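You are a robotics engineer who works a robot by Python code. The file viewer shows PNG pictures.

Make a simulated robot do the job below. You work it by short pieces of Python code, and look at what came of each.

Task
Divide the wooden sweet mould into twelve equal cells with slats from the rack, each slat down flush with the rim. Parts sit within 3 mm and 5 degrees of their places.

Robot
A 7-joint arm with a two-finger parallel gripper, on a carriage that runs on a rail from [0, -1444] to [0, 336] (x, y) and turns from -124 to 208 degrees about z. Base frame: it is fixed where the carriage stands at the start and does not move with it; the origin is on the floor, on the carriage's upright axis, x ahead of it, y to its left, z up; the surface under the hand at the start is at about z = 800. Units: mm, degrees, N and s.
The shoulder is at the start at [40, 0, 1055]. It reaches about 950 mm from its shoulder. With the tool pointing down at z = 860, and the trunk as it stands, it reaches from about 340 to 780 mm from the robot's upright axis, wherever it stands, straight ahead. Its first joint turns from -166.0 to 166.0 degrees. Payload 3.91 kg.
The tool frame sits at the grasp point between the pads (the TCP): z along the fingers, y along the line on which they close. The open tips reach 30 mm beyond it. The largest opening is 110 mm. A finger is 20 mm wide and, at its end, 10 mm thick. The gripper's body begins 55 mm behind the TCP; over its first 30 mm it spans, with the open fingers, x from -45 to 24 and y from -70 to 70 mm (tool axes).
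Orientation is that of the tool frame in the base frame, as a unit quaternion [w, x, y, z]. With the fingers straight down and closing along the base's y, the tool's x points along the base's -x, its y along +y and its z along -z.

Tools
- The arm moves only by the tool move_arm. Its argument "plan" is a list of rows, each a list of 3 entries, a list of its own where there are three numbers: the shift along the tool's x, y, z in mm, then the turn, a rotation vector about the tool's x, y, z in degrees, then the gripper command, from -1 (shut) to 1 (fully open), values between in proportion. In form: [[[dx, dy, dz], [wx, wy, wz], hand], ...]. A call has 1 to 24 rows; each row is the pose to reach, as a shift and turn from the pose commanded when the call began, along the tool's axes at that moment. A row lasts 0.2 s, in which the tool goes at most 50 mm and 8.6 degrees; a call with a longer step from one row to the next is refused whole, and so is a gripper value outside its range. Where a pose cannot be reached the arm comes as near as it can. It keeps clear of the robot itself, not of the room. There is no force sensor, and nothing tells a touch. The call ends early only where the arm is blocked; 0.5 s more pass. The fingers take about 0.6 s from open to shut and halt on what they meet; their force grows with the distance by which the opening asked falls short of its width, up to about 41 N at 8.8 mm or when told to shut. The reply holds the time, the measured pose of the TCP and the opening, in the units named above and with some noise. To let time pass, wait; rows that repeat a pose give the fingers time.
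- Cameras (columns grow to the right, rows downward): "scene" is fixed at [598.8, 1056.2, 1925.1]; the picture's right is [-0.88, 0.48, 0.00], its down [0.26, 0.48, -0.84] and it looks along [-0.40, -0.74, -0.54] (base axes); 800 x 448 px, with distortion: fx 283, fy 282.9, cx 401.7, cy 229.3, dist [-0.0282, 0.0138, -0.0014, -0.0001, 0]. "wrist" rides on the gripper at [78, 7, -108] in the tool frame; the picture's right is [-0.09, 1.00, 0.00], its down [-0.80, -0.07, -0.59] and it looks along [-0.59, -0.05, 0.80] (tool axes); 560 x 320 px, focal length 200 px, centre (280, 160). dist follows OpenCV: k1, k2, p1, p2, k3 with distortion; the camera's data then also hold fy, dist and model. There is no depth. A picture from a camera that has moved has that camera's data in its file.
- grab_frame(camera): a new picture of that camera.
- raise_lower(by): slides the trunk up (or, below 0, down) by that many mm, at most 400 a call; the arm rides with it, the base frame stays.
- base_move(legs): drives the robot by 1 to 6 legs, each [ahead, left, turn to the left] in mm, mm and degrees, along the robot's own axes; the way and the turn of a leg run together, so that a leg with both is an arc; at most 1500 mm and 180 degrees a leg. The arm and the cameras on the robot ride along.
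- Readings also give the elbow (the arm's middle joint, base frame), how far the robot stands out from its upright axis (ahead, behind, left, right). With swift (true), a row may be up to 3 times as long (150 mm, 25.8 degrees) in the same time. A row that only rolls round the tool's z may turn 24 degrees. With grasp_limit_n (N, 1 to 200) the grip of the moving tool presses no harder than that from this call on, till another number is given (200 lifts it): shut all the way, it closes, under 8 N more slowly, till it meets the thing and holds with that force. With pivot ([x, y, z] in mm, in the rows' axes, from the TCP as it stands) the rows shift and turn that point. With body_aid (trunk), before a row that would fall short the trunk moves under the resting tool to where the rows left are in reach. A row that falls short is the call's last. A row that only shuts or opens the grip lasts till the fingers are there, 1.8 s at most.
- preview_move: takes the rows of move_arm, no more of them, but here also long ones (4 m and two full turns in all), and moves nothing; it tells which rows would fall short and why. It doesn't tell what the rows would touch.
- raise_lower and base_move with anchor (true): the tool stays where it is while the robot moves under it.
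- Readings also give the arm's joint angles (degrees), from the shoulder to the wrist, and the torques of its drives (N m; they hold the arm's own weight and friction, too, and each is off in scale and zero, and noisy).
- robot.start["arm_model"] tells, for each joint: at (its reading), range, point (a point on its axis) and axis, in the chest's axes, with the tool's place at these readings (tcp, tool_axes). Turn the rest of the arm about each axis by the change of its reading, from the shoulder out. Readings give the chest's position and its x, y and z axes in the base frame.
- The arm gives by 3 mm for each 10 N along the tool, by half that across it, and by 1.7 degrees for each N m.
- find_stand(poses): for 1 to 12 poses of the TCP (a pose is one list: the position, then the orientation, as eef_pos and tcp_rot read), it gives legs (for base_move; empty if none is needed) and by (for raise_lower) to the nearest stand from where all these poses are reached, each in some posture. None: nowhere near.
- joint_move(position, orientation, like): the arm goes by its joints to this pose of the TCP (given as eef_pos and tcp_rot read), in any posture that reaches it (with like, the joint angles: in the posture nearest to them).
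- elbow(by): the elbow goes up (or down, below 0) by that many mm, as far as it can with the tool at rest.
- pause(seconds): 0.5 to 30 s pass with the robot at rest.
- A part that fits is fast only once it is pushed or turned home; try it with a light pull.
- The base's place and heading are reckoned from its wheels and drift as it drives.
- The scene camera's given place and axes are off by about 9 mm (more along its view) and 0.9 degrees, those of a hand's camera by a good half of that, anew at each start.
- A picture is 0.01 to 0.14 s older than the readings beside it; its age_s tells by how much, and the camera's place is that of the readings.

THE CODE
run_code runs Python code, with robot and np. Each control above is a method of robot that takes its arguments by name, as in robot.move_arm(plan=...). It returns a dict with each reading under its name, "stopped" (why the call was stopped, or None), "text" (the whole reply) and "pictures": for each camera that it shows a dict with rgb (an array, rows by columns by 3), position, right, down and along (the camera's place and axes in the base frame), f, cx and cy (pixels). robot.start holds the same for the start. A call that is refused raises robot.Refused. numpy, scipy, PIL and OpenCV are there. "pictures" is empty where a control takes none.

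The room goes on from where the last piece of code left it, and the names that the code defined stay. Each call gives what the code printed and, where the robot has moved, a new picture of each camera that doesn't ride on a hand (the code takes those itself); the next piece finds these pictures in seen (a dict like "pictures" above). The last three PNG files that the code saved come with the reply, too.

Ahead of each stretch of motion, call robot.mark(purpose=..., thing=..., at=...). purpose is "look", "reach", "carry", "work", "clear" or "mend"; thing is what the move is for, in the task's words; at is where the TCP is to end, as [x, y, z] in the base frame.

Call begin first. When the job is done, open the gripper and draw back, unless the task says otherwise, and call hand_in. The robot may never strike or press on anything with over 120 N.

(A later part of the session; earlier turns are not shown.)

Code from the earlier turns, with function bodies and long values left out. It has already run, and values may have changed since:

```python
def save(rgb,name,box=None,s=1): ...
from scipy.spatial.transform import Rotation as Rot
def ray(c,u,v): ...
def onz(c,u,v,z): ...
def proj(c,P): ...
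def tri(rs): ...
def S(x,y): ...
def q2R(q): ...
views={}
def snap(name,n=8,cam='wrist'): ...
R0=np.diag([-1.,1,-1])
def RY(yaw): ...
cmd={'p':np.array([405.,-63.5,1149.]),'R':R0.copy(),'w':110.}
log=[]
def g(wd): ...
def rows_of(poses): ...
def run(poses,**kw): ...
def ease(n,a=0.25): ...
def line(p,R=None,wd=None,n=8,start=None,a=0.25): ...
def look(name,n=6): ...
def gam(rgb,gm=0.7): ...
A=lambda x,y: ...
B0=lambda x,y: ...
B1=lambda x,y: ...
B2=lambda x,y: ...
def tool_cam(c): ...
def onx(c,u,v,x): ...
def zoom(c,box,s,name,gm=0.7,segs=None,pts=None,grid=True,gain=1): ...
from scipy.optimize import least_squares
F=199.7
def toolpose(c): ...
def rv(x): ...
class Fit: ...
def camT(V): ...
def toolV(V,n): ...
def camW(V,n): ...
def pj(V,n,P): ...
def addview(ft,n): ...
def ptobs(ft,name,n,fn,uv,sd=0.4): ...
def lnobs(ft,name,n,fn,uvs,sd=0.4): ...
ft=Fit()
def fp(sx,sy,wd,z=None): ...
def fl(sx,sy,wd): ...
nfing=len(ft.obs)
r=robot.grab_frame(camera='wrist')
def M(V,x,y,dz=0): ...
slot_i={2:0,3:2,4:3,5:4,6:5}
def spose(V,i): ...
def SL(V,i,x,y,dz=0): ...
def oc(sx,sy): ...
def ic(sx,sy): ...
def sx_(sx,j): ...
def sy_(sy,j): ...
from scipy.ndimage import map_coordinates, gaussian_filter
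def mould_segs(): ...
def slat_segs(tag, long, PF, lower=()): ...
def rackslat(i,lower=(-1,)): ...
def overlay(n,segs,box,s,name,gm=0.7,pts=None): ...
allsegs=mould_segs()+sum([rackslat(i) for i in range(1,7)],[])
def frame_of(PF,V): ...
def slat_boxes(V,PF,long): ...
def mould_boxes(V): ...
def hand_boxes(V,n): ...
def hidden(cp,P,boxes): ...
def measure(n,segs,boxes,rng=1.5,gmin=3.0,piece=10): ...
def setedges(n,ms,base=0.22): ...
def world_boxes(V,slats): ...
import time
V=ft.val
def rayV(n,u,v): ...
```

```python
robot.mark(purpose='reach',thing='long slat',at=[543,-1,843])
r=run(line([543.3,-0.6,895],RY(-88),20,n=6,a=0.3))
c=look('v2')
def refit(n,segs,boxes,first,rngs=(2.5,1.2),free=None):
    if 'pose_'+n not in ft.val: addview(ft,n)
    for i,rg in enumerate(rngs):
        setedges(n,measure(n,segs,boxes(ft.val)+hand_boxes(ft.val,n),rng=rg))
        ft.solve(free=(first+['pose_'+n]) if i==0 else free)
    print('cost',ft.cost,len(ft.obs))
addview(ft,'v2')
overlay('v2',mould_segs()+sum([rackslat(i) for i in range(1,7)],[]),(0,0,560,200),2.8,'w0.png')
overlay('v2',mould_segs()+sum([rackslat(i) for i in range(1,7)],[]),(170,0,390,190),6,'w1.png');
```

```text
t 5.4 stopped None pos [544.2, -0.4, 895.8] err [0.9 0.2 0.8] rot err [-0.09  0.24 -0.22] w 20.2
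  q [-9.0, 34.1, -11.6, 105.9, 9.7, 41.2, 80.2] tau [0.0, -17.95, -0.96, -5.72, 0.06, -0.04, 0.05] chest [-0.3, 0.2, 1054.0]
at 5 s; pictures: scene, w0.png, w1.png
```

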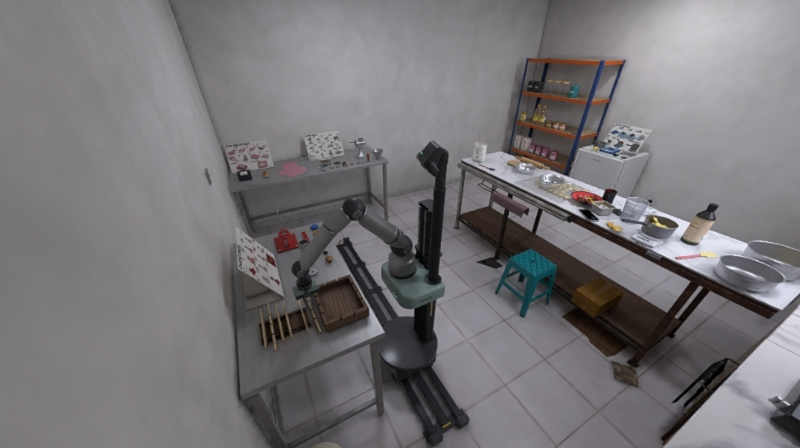

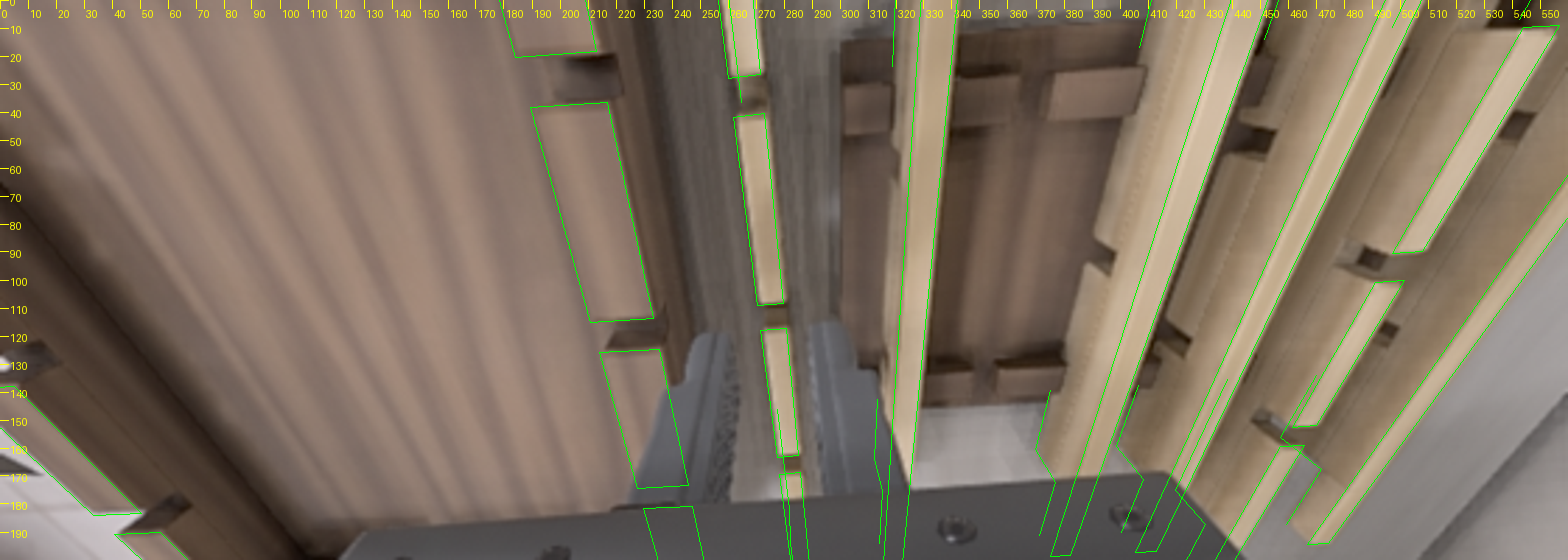

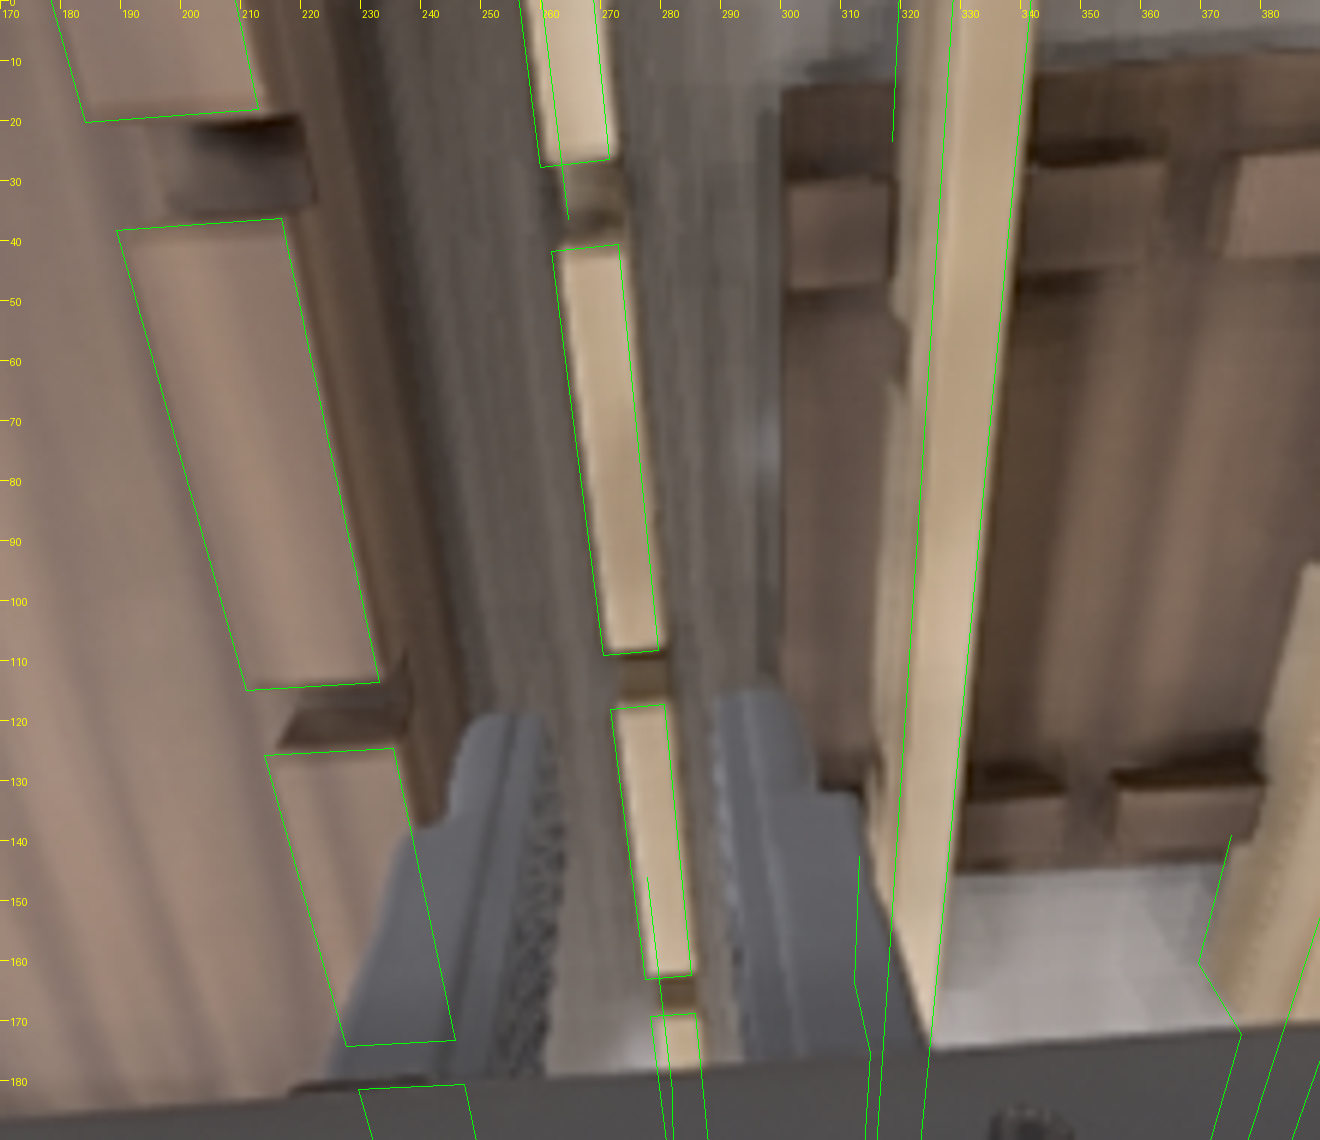

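```python
ft.par('sd',ft.val['sd'],[1e3,2,1e3,10]); ft.val['sd'][0]=148.6
for o in['dummy']: pass
sg=mould_segs()+sum([rackslat(i,lower=() if i<3 else (-1,)) for i in range(1,7)],[])
refit('v2',sg,lambda V:world_boxes(V,range(1,7)),['s1'])
ft.show()
def report(n):
    p,R=toolV(ft.val,n);pc,Rc,_=views[n]['cmd'];p1,R1,p2,R2=toolpose(views[n])
    e=lambda R:Rot.from_matrix(R@Rc.T).as_rotvec(degrees=True)
    print(n,'fit-cmd',p-pc,e(R),'| cam',p1-pc,e(R1),'| read',p2-pc,e(R2))
for n_ in['v0','v1','v2']: report(n_)
p,R=toolV(ft.val,'v2');print('slat in tool',[R.T@(SL(ft.val,1,0,y)-p) for y in(-100,0,100)])
zoom(views['v2'],(400,0,560,190),7,'w0.png');zoom(views['v2'],(0,100,110,220),10,'w1.png');
```

```text
cost 148.32785162459342 232
dc [-5.32  1.44 -3.85] +- [0.4  0.28 0.99]
dr [0.25 0.35 0.44] +- [0.07 0.1  0.1 ]
fing [ 9.58 30.2   0.78] +- [0.16 0.7  0.23]
scr [ 22.25 -62.73  25.59  46.62] +- [1.07 1.33 0.54 0.96]
pose_v0 [-0.22  0.12 -0.21 -0.04  0.08  0.  ] +- [0.38 0.37 0.38 0.07 0.08 0.06]
pose_v1 [ 0.53 -0.    0.28 -0.03 -0.02 -0.03] +- [0.33 0.29 0.29 0.06 0.06 0.05]
m [402.57   6.46   0.   858.57] +- [0.42 0.45 0.13 1.02]
md [107.92 137.85  17.79  65.18  61.71] +- [0.26 0.29 0.08 0.42 0.18]
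ms [ 9.4  9.  14. ] +- [0.16 3.   6.  ]
s1 [543.32  -0.62   2.   834.2   -0.25] +- [0.35 0.42 0.14 1.11 0.72]
sd [148.56   8.35 119.73  35.59] +- [1000.      0.04    0.77    0.24]
rk [587.85   6.46  -0.11 842.53  35.94] +- [0.72 1.94 0.23 1.16 0.22]
o2 [-0.08 -0.11  0.05] +- [0.6  2.09 0.19]
o3 [ 0.04  0.03 -0.02] +- [0.35 1.84 0.19]
o4 [ 0.07 -0.29  0.02] +- [0.32 1.87 0.18]
o5 [ 0.12  0.27 -0.01] +- [0.39 1.86 0.19]
o6 [-0.15  0.1  -0.04] +- [0.51 1.87 0.19]
sb [117.98  89.11  12.51   8.75   8.5 ] +- [0.93 0.59 0.44 0.15 2.  ]
pose_v2 [-0.24 -0.12 -0.06 -0.01  0.    0.05] +- [0.32 0.29 0.34 0.06 0.05 0.06]
v0 fit-cmd [0.05 0.65 0.26] [-0.01  0.06 -0.02] | cam [0.14 1.05 0.93] [ 0.06 -0.03 -0.04] | read [0.4 0.  0. ] [0. 0. 0.]
v1 fit-cmd [-0.72 -0.57  0.81] [-0.18 -0.15 -0.1 ] | cam [-1.88 -0.43  0.56] [-0.12 -0.11 -0.06] | read [-0.6 -0.7  0.5] [-0.16 -0.16 -0.08]
v2 fit-cmd [0.12 0.02 1.06] [-0.09  0.22 -0.22] | cam [-0.18  0.07  1.43] [-0.09  0.19 -0.34] | read [0.9 0.2 0.8] [-0.09  0.24 -0.22]
slat in tool [array([-99.94,   0.53,  62.  ]), array([ 0.06,  0.13, 61.85]), array([100.06,  -0.27,  61.7 ])]
at 5 s; pictures: w0.png, w1.png
```

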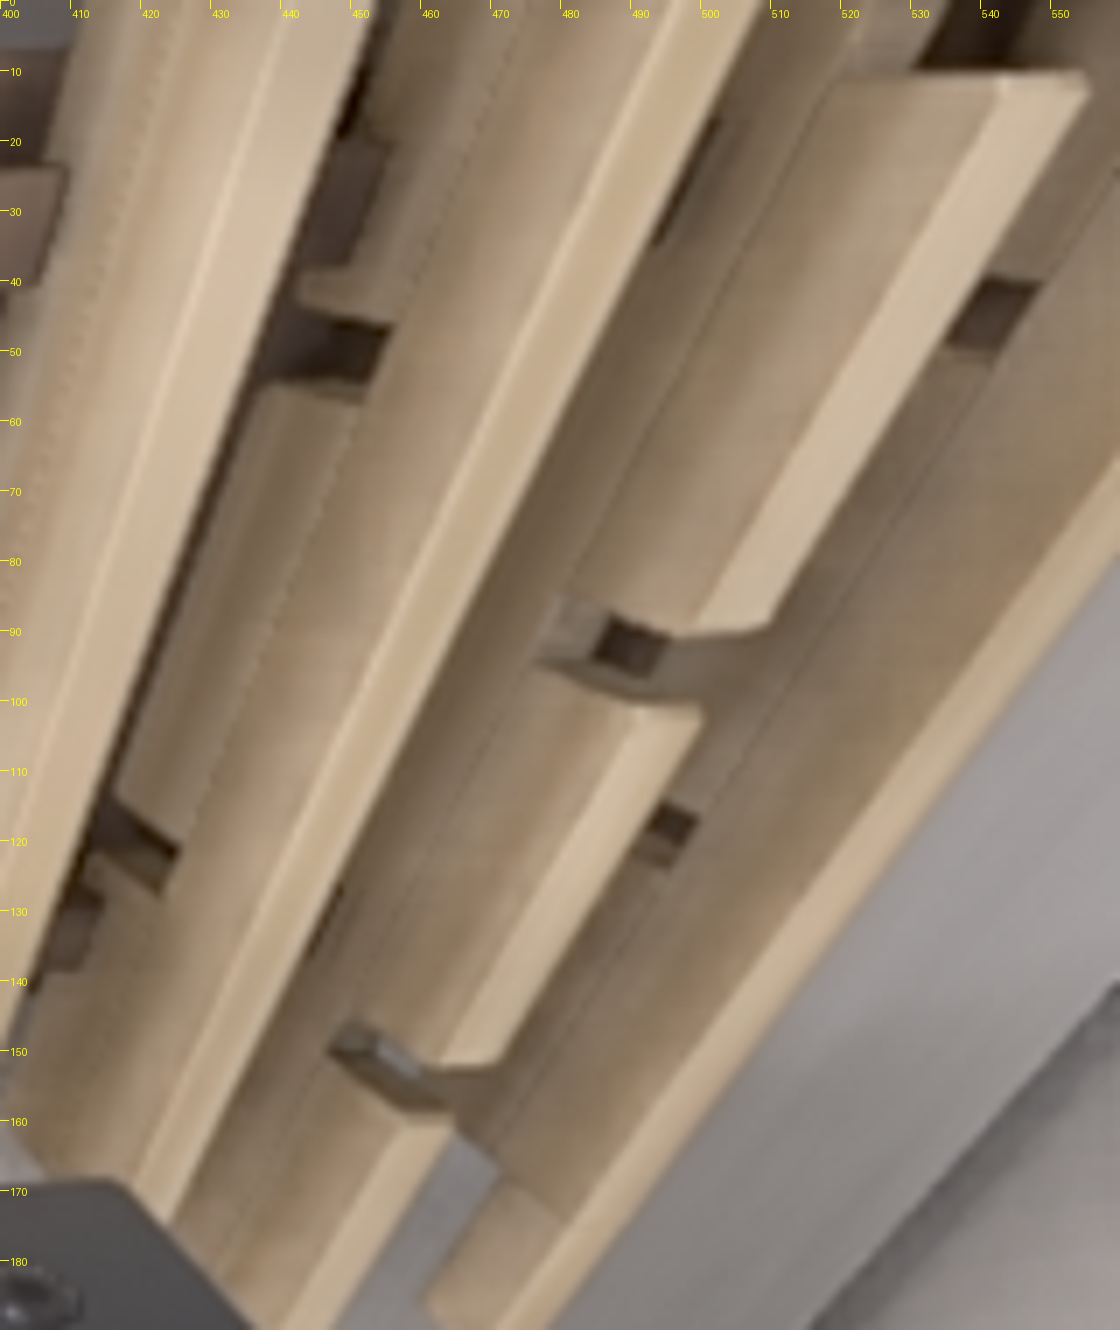

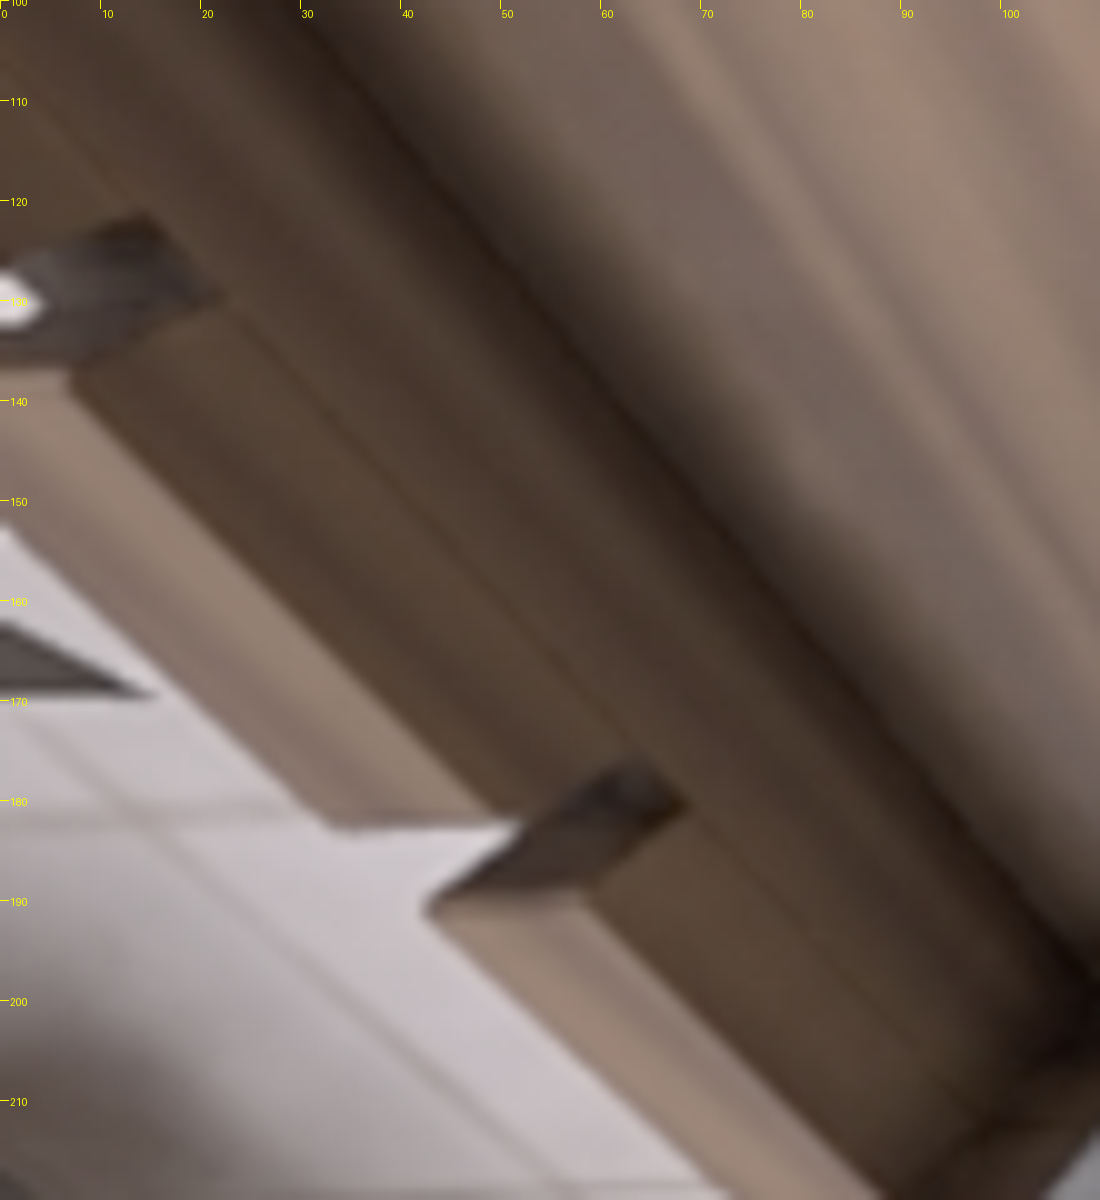

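```python
Rg=RY(-87.8);pg=np.array([543.3,-0.6,841.0])
P=line(pg,Rg,20,n=4,a=0.4)+[(pg,Rg,20),(pg,Rg,0)]
r=run(P)
c=look('v3');addview(ft,'v3')
overlay('v3',mould_segs()+sum([rackslat(i) for i in range(1,7)],[]),(170,0,390,190),6,'w1.png');
```

```text
t 7.1 stopped None pos [543.6, 0.5, 842.4] err [0.3 1.1 1.4] rot err [-0.17  0.32  0.07] w 7.4
  q [-8.1, 40.0, -10.2, 106.4, 11.3, 34.8, 78.7] tau [0.13, -19.03, -0.99, -5.46, 0.04, 0.09, 0.01] chest [-0.3, 0.2, 1054.0]
at 7 s; pictures: scene, w1.png
```

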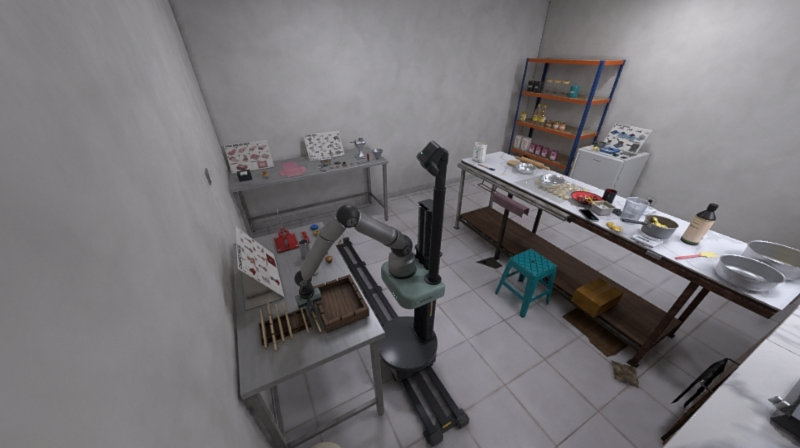

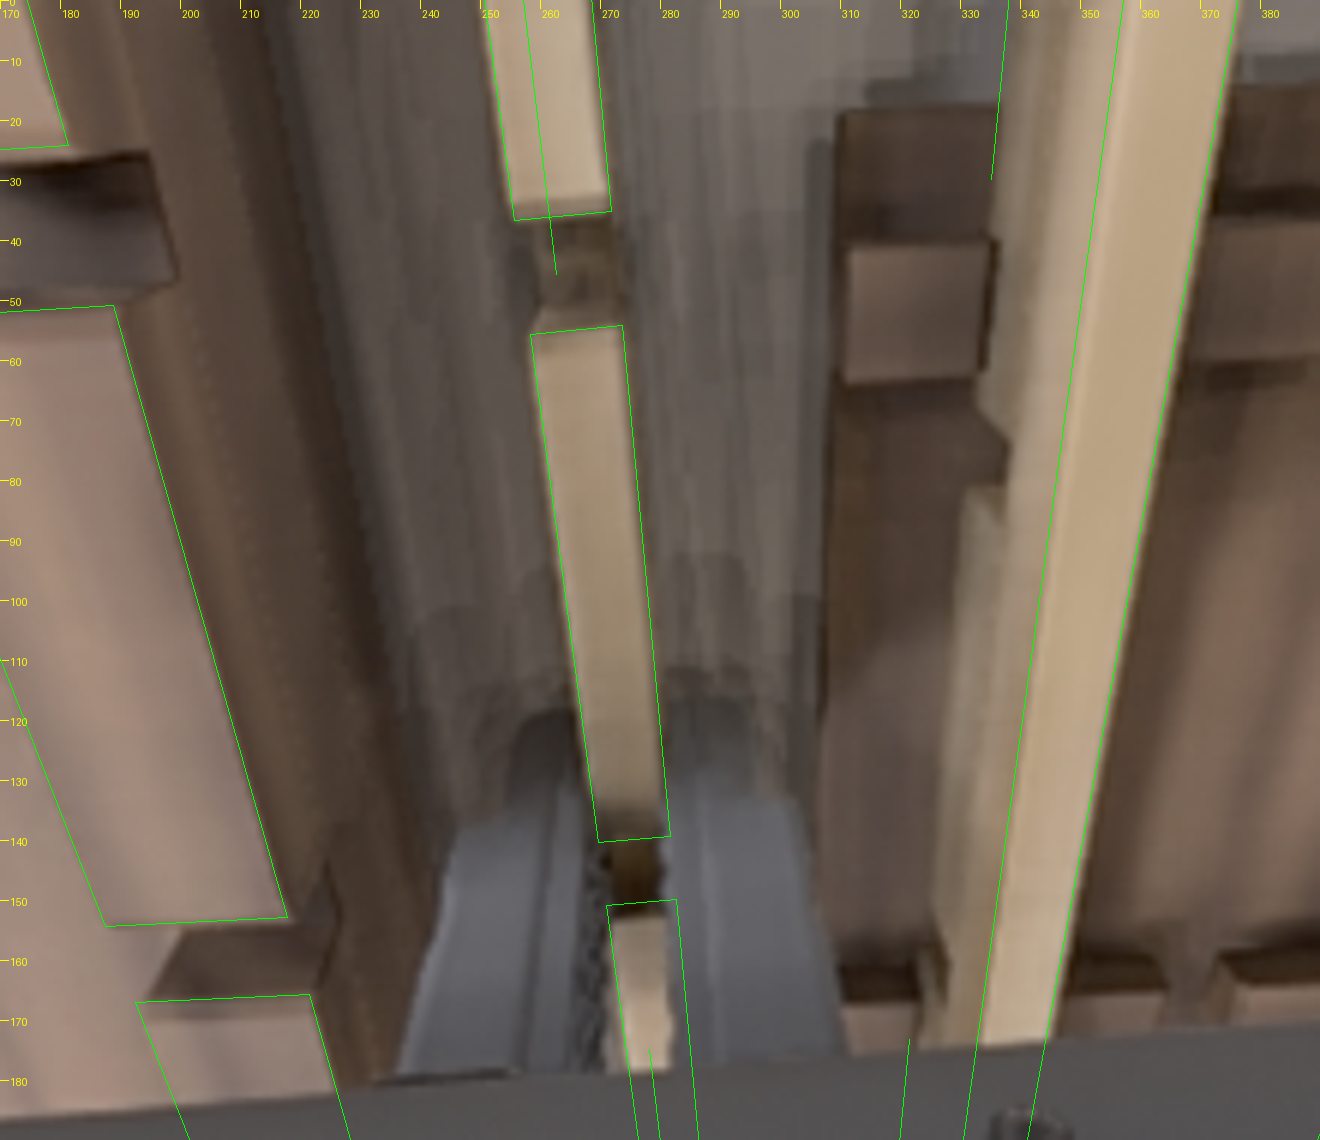

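```python
def path(pts,R=None,n=10,rad=30,rwin=(0,1),wd=None,wwin=(0,1),a=0.25,start=None):
    p0,Ra,wa=start if start else (cmd['p'],cmd['R'],cmd['w'])
    pts=[np.array(p0,float)]+[np.array(p,float) for p in pts];R=Ra if R is None else R;wd=wa if wd is None else wd
    D=[pts[0]]
    for i in range(1,len(pts)-1):
        u=pts[i-1]-pts[i];v=pts[i+1]-pts[i];rr=rad[i-1] if hasattr(rad,'__len__') else rad
        ru=min(rr,np.linalg.norm(u)*(.95 if i==1 else .5));rv_=min(rr,np.linalg.norm(v)*(.95 if i==len(pts)-2 else .5))
        A_=pts[i]+u/np.linalg.norm(u)*ru;B_=pts[i]+v/np.linalg.norm(v)*rv_
        D+=[(1-t)**2*A_+2*t*(1-t)*pts[i]+t*t*B_ for t in np.linspace(0,1,20)]
    D=np.array(D+[pts[-1]]);s=np.r_[0,np.cumsum(np.linalg.norm(np.diff(D,axis=0),axis=1)+1e-9)];s/=s[-1]
    rvv=Rot.from_matrix(R@Ra.T).as_rotvec();out=[]
    for k,e in enumerate(ease(n,a)):
        t=(k+1)/n
        fr=np.clip((t-rwin[0])/(rwin[1]-rwin[0]),0,1);fr=np.interp(fr,np.arange(0,101)/100,np.r_[0,ease(100,.2)])
        fw=np.clip((t-wwin[0])/(wwin[1]-wwin[0]),0,1)
        out.append((np.array([np.interp(e,s,D[:,j]) for j in range(3)]),Rot.from_rotvec(rvv*fr).as_matrix()@Ra,wa+(wd-wa)*fw))
    return out
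def showp(P):
    for p,R,w_ in P: print(p,round(Rot.from_matrix(R@R0.T).as_rotvec(degrees=True)[2],1),round(w_,1))
# held slat model: pose in the tool frame
def HP(tag,n):
    def PF(V,x,y,dz):
        h=V['h'+tag];p,R=toolV(V,n)
        return p+R@(h[:3]+rv(h[3:])@np.array([y,x,-dz]))
    return PF
def addheld(tag,i,n):
    V=ft.val;p,R=toolV(V,n);o=R.T@(SL(V,i,0,0)-p);d=R.T@(SL(V,i,0,1)-SL(V,i,0,0))
    print('held offset',o,'dir',d)
    ft.par('h'+tag,[o[0],0,o[2],0,np.degrees(-d[2]),0],[1.0,0.3,0.7,0.3,0.3,0.15])
sg=mould_segs()+sum([rackslat(i,lower=() if i<3 else (-1,)) for i in range(2,7)],[])
refit('v3',sg,lambda V:world_boxes(V,range(1,7)),[])
report('v3');addheld('1',1,'v3')
P=path([[543.3,-0.6,925],[435.2,6.5,925],[435.2,6.5,912]],RY(-90),n=9,rad=[25,25],rwin=(.3,.9))
showp(P)
robot.mark(purpose='carry',thing='long slat',at=[435,6.5,867])
r=run(P)
c=look('v4');addview(ft,'v4')
overlay('v4',mould_segs()+slat_segs('h',True,HP('1','v4')),(60,0,460,190),3.8,'w0.png');
```

```text
cost 183.52957296131888 260
v3 fit-cmd [-0.16  1.59  0.89] [-0.13  0.24  0.03] | cam [-0.44  1.98  0.8 ] [-0.06  0.27  0.05] | read [0.3 1.1 1.4] [-0.17  0.32  0.07]
held offset [-1.37  0.21  7.03] dir [ 1.  0. -0.]
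[543.3   -0.6  847.27] -87.8 0.0
[543.3   -0.6  866.02] -87.8 0.0
[543.3   -0.6  893.72] -87.8 0.0
[535.94  -0.12 919.76] -88.2 0.0
[509.06   1.65 925.  ] -88.7 0.0
[481.04   3.49 925.  ] -89.2 0.0
[453.43   5.3  924.73] -89.7 0.0
[436.69   6.4  917.92] -90.0 0.0
[435.2   6.5 912. ] -90.0 0.0
t 9.3 stopped None pos [432.8, 6.7, 914.2] err [-2.4  0.2  2.2] rot err [ 0.08 -0.24 -0.  ] w 0.2
  q [-13.3, 20.4, -13.9, 127.2, 8.8, 33.1, 82.9] tau [0.16, -13.33, -0.65, -5.42, 0.11, 0.05, 0.06] chest [-0.3, 0.2, 1054.0]
at 9 s; pictures: scene, w0.png
```

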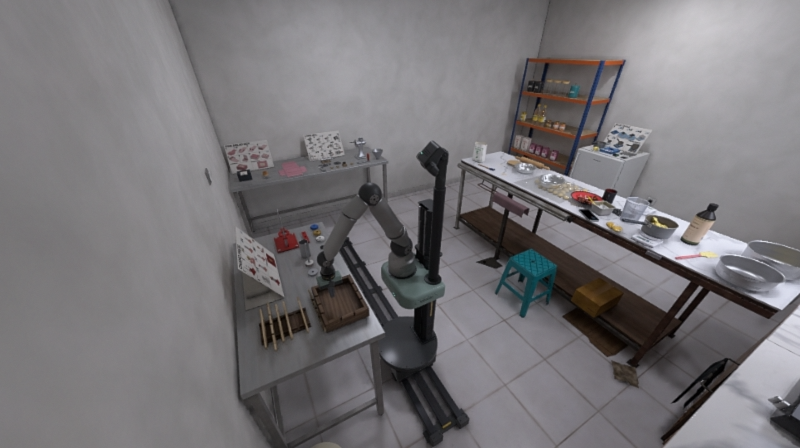

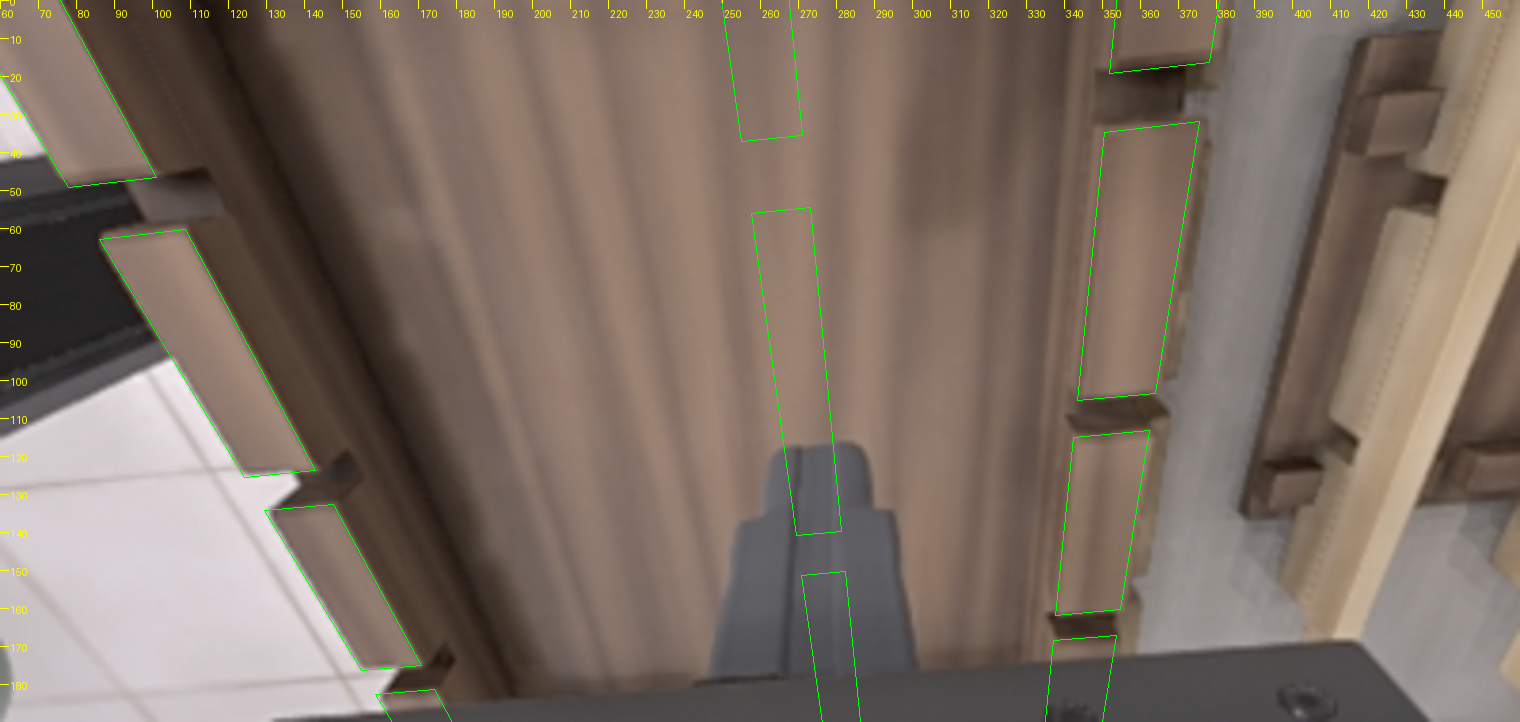

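```python
s1_=snap('s1',8,'scene')
zoom(s1_,(250,268,380,358),9,'s0.png',gain=1.5,gm=0.8)
zoom(views['v4'],(320,0,480,190),7,'w0.png')
zoom(views['v3'],(230,100,330,185),12,'w1.png',gm=0.5)
print(log[-2]);print(log[-1])
```

```text
{'stopped': None, 't': 7.1, 'eef_pos': [543.6, 0.5, 842.4], 'tcp_rot': [-0.001, 0.693, 0.721, -0.003], 'width': 7.4, 'joint angles': [-8.1, 40.0, -10.2, 106.4, 11.3, 34.8, 78.7], 'joint torques': [0.13, -19.03, -0.99, -5.46, 0.04, 0.09, 0.01], 'elbow': [310.7, 34.0, 1323.1], "joints allow a turn about the tool's z of": [130.0, -310.0], 'trunk travel left (down, up)': [-500.0, 90.0], 'robot x, y, heading': [-0.7, -0.9, -0.1], 'stands out': [601.0, 209.0, 546.0, 1654.0], 'chest position': [-0.3, 0.2, 1054.0], 'chest axes': [[1.0, 0.0, 0.0], [0.0, 1.0, 0.0], [0.0, 0.0, 1.0]], 'cmd': (array([543.3,  -0.6, 841. ]), array([[-0.04,  1.  ,  0.  ],
       [ 1.  ,  0.04,  0.  ],
       [ 0.  ,  0.  , -1.  ]]), 0)}
{'stopped': None, 't': 9.3, 'eef_pos': [432.8, 6.7, 914.2], 'tcp_rot': [0.001, 0.707, 0.707, 0.002], 'width': 0.2, 'joint angles': [-13.3, 20.4, -13.9, 127.2, 8.8, 33.1, 82.9], 'joint torques': [0.16, -13.33, -0.65, -5.42, 0.11, 0.05, 0.06], 'elbow': [203.0, 30.5, 1397.5], "joints allow a turn about the tool's z of": [140.0, -320.0], 'trunk travel left (down, up)': [-500.0, 90.0], 'robot x, y, heading': [-0.7, -0.9, -0.1], 'stands out': [489.0, 209.0, 546.0, 1654.0], 'chest position': [-0.3, 0.2, 1054.0], 'chest axes': [[1.0, 0.0, 0.0], [0.0, 1.0, 0.0], [0.0, 0.0, 1.0]], 'cmd': (array([435.2,   6.5, 912. ]), array([[-0.,  1.,  0.],
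       [ 1.,  0.,  0.],
       [ 0.,  0., -1.]]), np.float64(0.0))}
at 9 s; pictures: s0.png, w0.png, w1.png
```

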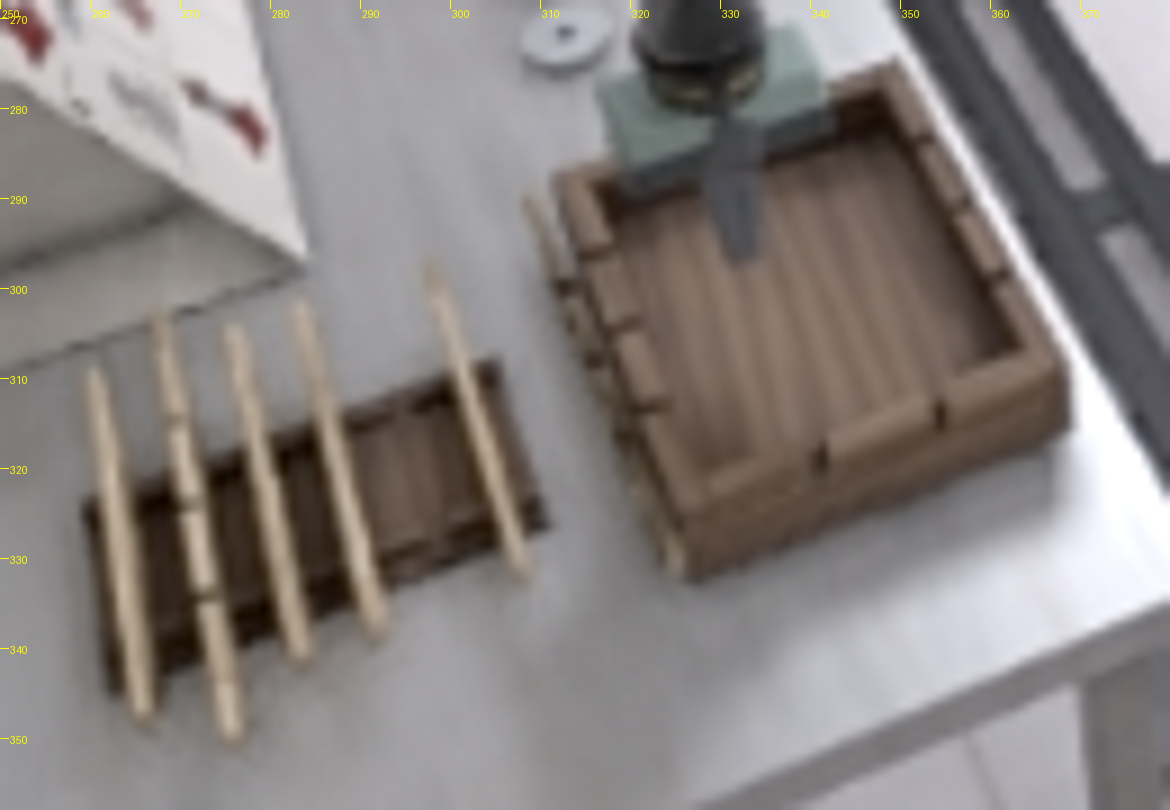

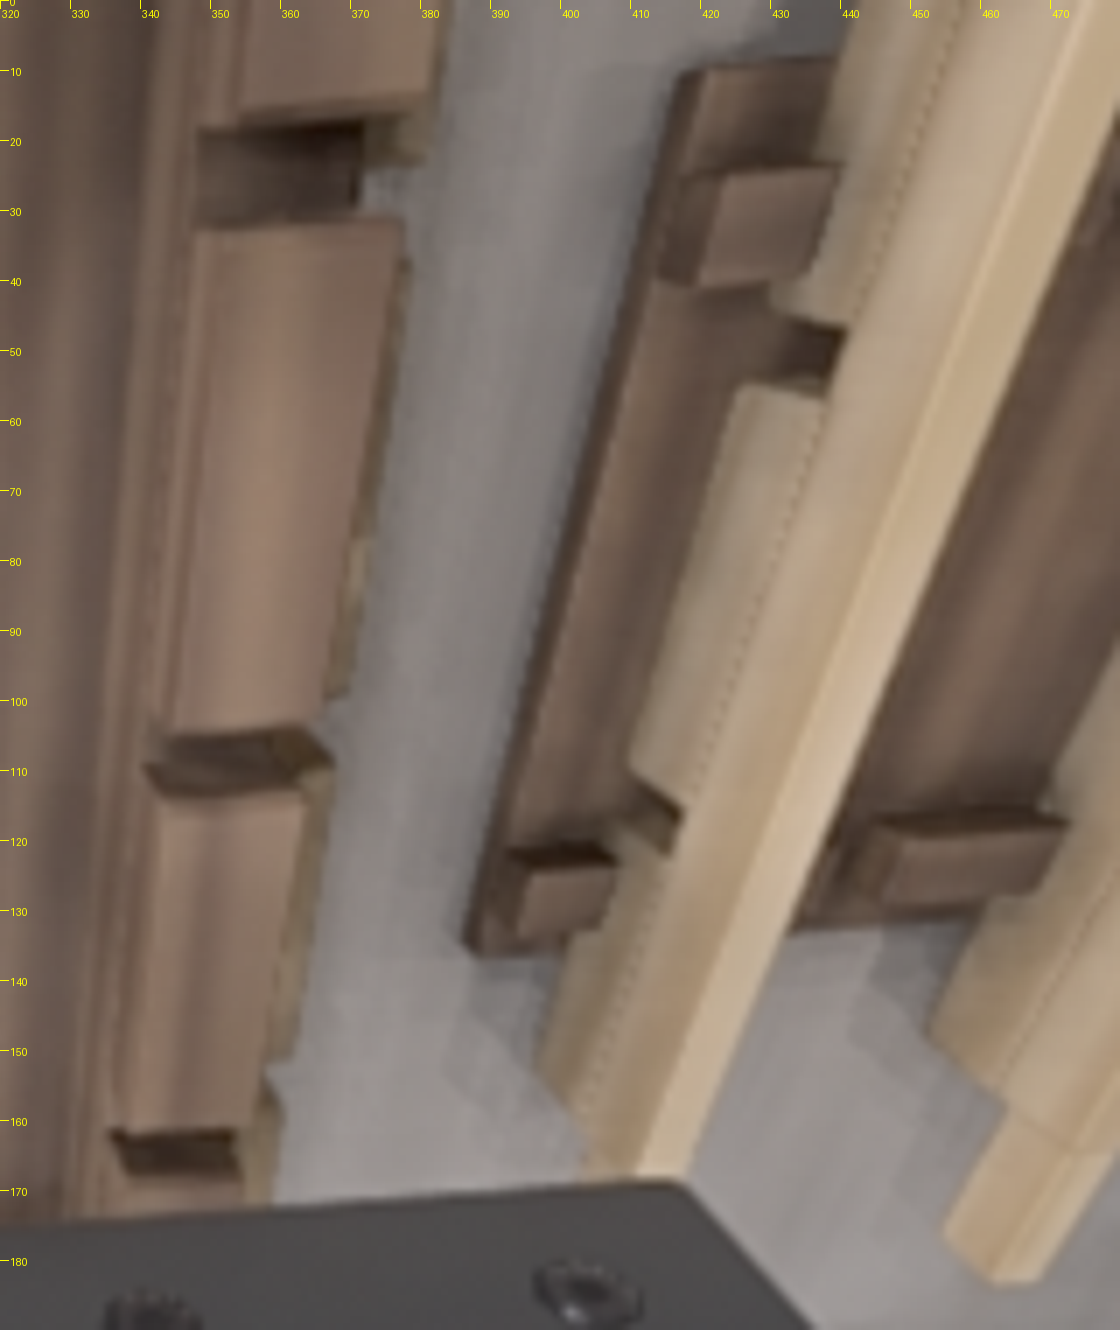

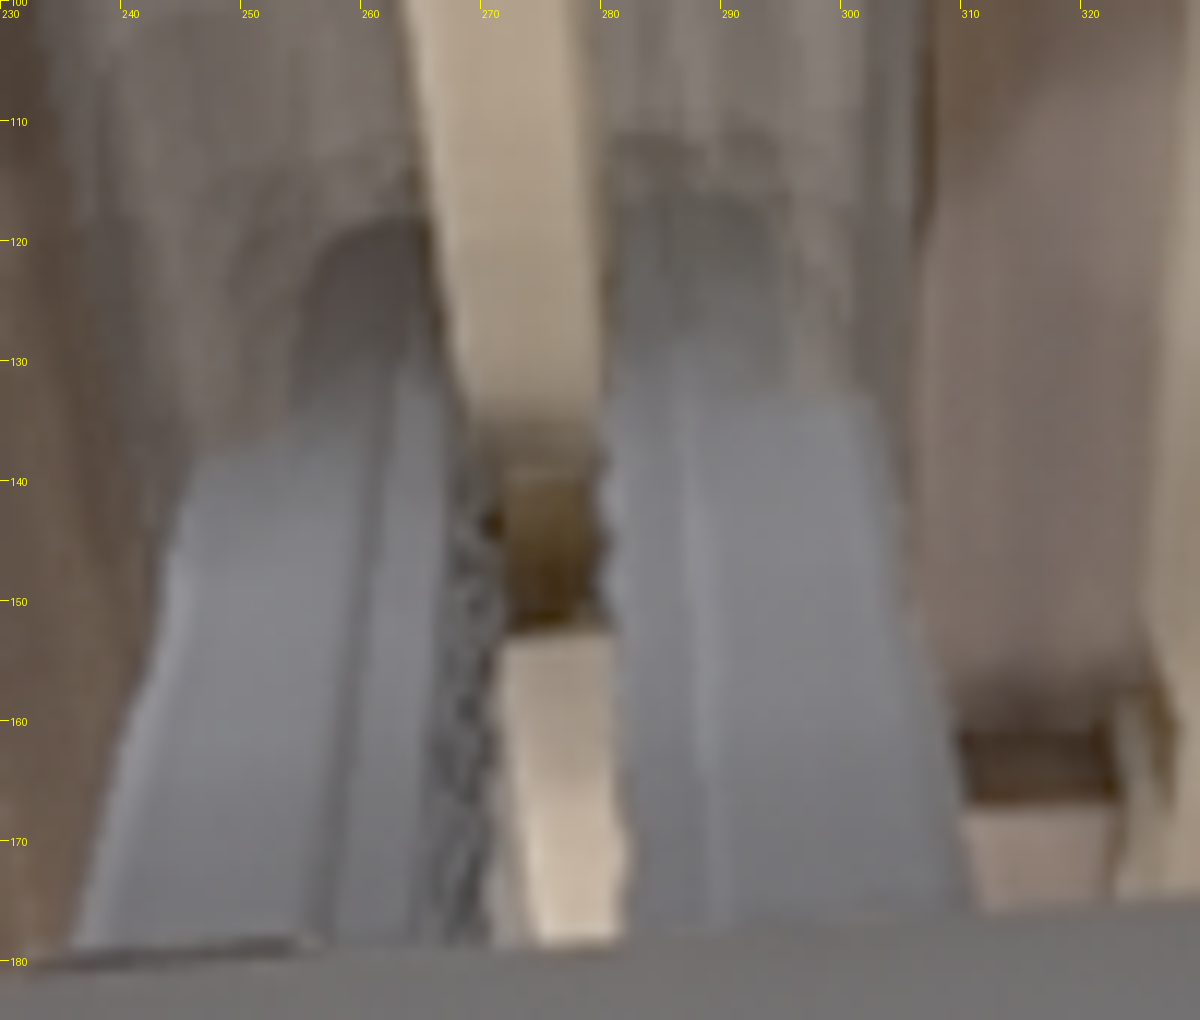

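```python
old_s1=ft.val['s1'].copy()
sg=mould_segs()+sum([rackslat(i,lower=(-1,)) for i in range(2,7)],[])
sg=[s for s in sg if not s[0].startswith('mx10')]
refit('v4',sg,lambda V:world_boxes(V,range(2,7)),[])
report('v4');ft.show(['m','md','rk','dc','dr'])
V=ft.val;V.pop('_c',None)
for nm,f,gt in views['v4']['ms']:
    a,b=pj(V,'v4',np.array(f(V)));d=(b-a)/np.linalg.norm(b-a);print(nm,((gt[:,:2]-a)@np.array([-d[1],d[0]])).mean().round(2),end='; ')
print()
def onzV(n,u,v,z):
    o,d=rayV(n,u,v);return o+d*(z-o[2])/d[2]
Z=lambda x,y:(320+x/7,y/7)
for z in(825,830,835,840):
    print(z,[onzV('v4',*Z(*p),z) for p in[(448,5),(425,163),(412,258),(345,697),(333,765),(290,1060),(283,1105)]])
# calibrate the scene camera on the mould and rack
Sx=lambda x,y:(250+x/9-.5,268+y/9-.5)
sp=[(oc(1,-1)(V),Sx(555,175)),(oc(-1,-1)(V),Sx(897,62)),(oc(-1,1)(V),Sx(1070,368)),(oc(1,1)(V),Sx(683,518)),(M(V,108,138,-59),Sx(697,582)),(M(V,-108,138,-59),Sx(1072,428)),
 (SL(V,2,0,-119.7),Sx(431,258)),(SL(V,2,0,119.7),Sx(522,570)),(SL(V,5,0,-148.6),Sx(161,313)),(SL(V,5,0,148.6),Sx(232,735)),(SL(V,6,0,-119.7),Sx(94,368)),(SL(V,6,0,119.7),Sx(144,717)),(SL(V,3,0,-119.7),Sx(300,300)),(SL(V,3,0,119.7),Sx(378,630))]
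def scam(x):
    c=dict(s1_);Rr=rv(x[3:]);c['position']=s1_['position']+x[:3]
    for k in('right','down','along'): c[k]=Rr@s1_[k]
    return c
o=least_squares(lambda x:np.r_[((proj(scam(x),np.array([a for a,b in sp]))-np.array([b for a,b in sp]))/0.4).ravel(),x[:3]/8,x[3:]/0.7],np.zeros(6));SC=scam(o.x);print(o.x,o.fun)
for z in(825,830,835,840): print(z,[onz(SC,*Sx(*p),z) for p in[(527,193),(566,288),(597,358),(622,428),(677,568)]])
```

```text
cost 243.97135272794816 310
v4 fit-cmd [-1.96  0.32  1.46] [-0.05 -0.19 -0.02] | cam [-0.87  1.06  1.42] [-0.03 -0.16 -0.06] | read [-2.4  0.2  2.2] [ 0.08 -0.24 -0.  ]
m [403.02   6.64  -0.03 858.96] +- [0.3  0.39 0.12 0.96]
md [107.66 137.62  17.72  65.1   61.38] +- [0.2  0.23 0.06 0.44 0.13]
rk [587.85   6.5   -0.1  843.36  35.78] +- [0.67 1.91 0.22 0.99 0.2 ]
dc [-5.35  1.44 -3.52] +- [0.37 0.25 0.96]
dr [0.2  0.35 0.48] +- [0.05 0.08 0.09]
mx-101 0.17; mx-102 -0.16; mx-103 -0.12; mx-111 0.04; mx-112 0.01; mx-113 0.0; kx-1-11 0.17; kx-10-1 -0.14; kx-101 0.12; kx-11-1 0.6; kx-111 -0.08; mx111 0.1; mx112 -0.13; mx113 -1.38; kx1-11 0.37; kx10-1 -0.17; kx101 0.06; kx11-1 -0.04; kx111 0.23; s2t-10 0.0; s2t-11 -0.06; s2t-12 -0.13; s2t10 -0.11; s2t11 0.1; s2t12 0.03; s2b-1-1 -0.27; s2v-1-1 0.03; s2b-11 -0.07; s3t-10 -0.18; s3t-11 -0.29; s3t-12 -0.22; s3t10 0.13; s3t11 0.15; s3b-1-1 0.28; s3v-1-1 0.28; s3b-11 -0.15; s4t-10 -0.11; s4t-11 -0.13; s4t10 0.13; s4t11 0.05; s4v-1-1 -0.11; s4u-1-1 0.22; s5t-10 -0.03; s5n-1-1 0.15; s5t10 0.02; s5v-1-1 0.39; s5u-1-1 -0.46; s6e-1 0.01; s6v-1-1 0.07; s6u-1-1 0.47; 
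825 [array([526.35,  80.24, 825.  ]), array([526.81,  65.42, 825.  ]), array([527.22,  55.69, 825.  ]), array([528.51,   0.46, 825.  ]), array([528.51,  -9.99, 825.  ]), array([530.08, -63.91, 825.  ]), array([530.29, -73.59, 825.  ])]
830 [array([524.22,  80.23, 830.  ]), array([524.67,  65.78, 830.  ]), array([525.07,  56.29, 830.  ]), array([526.33,   2.44, 830.  ]), array([526.33,  -7.75, 830.  ]), array([527.86, -60.32, 830.  ]), array([528.06, -69.76, 830.  ])]
835 [array([522.1 ,  80.22, 835.  ]), array([522.54,  66.15, 835.  ]), array([522.92,  56.9 , 835.  ]), array([524.15,   4.43, 835.  ]), array([524.15,  -5.51, 835.  ]), array([525.64, -56.73, 835.  ]), array([525.84, -65.93, 835.  ])]
840 [array([519.97,  80.21, 840.  ]), array([520.4 ,  66.51, 840.  ]), array([520.77,  57.5 , 840.  ]), array([521.97,   6.41, 840.  ]), array([521.97,  -3.27, 840.  ]), array([523.42, -53.15, 840.  ]), array([523.61, -62.1 , 840.  ])]
[-0.78 -4.43  3.37  0.21 -0.14  0.46] [-1.22  0.05  0.57 -0.8   0.08 -1.52 -1.33 -0.53 -0.56  2.28  1.71  2.07 -0.71  0.2   0.22 -0.43 -0.69  0.13  0.56 -0.89  0.68  0.91  0.95 -0.68
 -0.25  0.73 -0.2  -1.35 -0.1  -0.55  0.42  0.31 -0.2   0.65]
825 [array([ 524.02, -160.29,  825.  ]), array([521.57, -72.72, 825.  ]), array([518.8 , -12.09, 825.  ]), array([519.1 ,  43.53, 825.  ]), array([517.44, 146.98, 825.  ])]
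830 [array([ 524.35, -154.8 ,  830.  ]), array([521.92, -67.63, 830.  ]), array([519.16,  -7.27, 830.  ]), array([519.46,  48.1 , 830.  ]), array([517.8 , 151.08, 830.  ])]
835 [array([ 524.69, -149.31,  835.  ]), array([522.27, -62.53, 835.  ]), array([519.52,  -2.45, 835.  ]), array([519.82,  52.67, 835.  ]), array([518.17, 155.18, 835.  ])]
840 [array([ 525.02, -143.82,  840.  ]), array([522.61, -57.44, 840.  ]), array([519.88,   2.37, 840.  ]), array([520.18,  57.24, 840.  ]), array([518.53, 159.28, 840.  ])]
at 9 s; pictures: none, as the robot has not moved
```

```python
ft.par('s7',[520.1,-0.5,1.45,834.6,0],[1e3,1e3,1e3,1.5,4])
_spose=spose
def spose(V,i):
    if i>=7: return V['s%d'%i]
    return _spose(V,i)
LONG={1,5,7,8,9}
def rackslat(i,lower=(-1,)): return slat_segs('s%d'%i,i in LONG,lambda V,x,y,dz,i=i:SL(V,i,x,y,dz),lower)
def world_boxes(V,slats): return mould_boxes(V)+sum([slat_boxes(V,lambda V,x,y,dz,i=i:SL(V,i,x,y,dz),i in LONG) for i in slats],[])
for p in[(60,1160),(740,1105)]: print('poster',onzV('v1',*B2(*p),802))
robot.mark(purpose='mend',thing='long slat',at=[524,-144,845])
P=path([[500,-115,913],[524.2,-144,898]],RY(-88.5),n=8,rad=30,wd=19,wwin=(0,.6))
r=run(P)
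c=look('v5');addview(ft,'v5')
overlay('v5',mould_segs()+rackslat(7,(1,))+rackslat(2),(170,0,390,190),6,'w0.png');
zoom(c,(0,0,560,320),2.5,'w1.png');
```

```text
poster [ 651.4  -182.34  802.  ]
poster [ 840.88 -181.94  802.  ]
t 11.4 stopped None pos [524.6, -144.5, 898.2] err [ 0.4 -0.5  0.2] rot err [ 0.16  0.   -0.04] w 19.0
  q [6.0, 34.2, -13.8, 105.6, 11.9, 41.7, 62.1] tau [-0.37, -18.62, -1.66, -5.68, -0.05, -0.1, 0.14] chest [-0.4, 0.3, 1054.0]
at 11 s; pictures: scene, w0.png, w1.png
```

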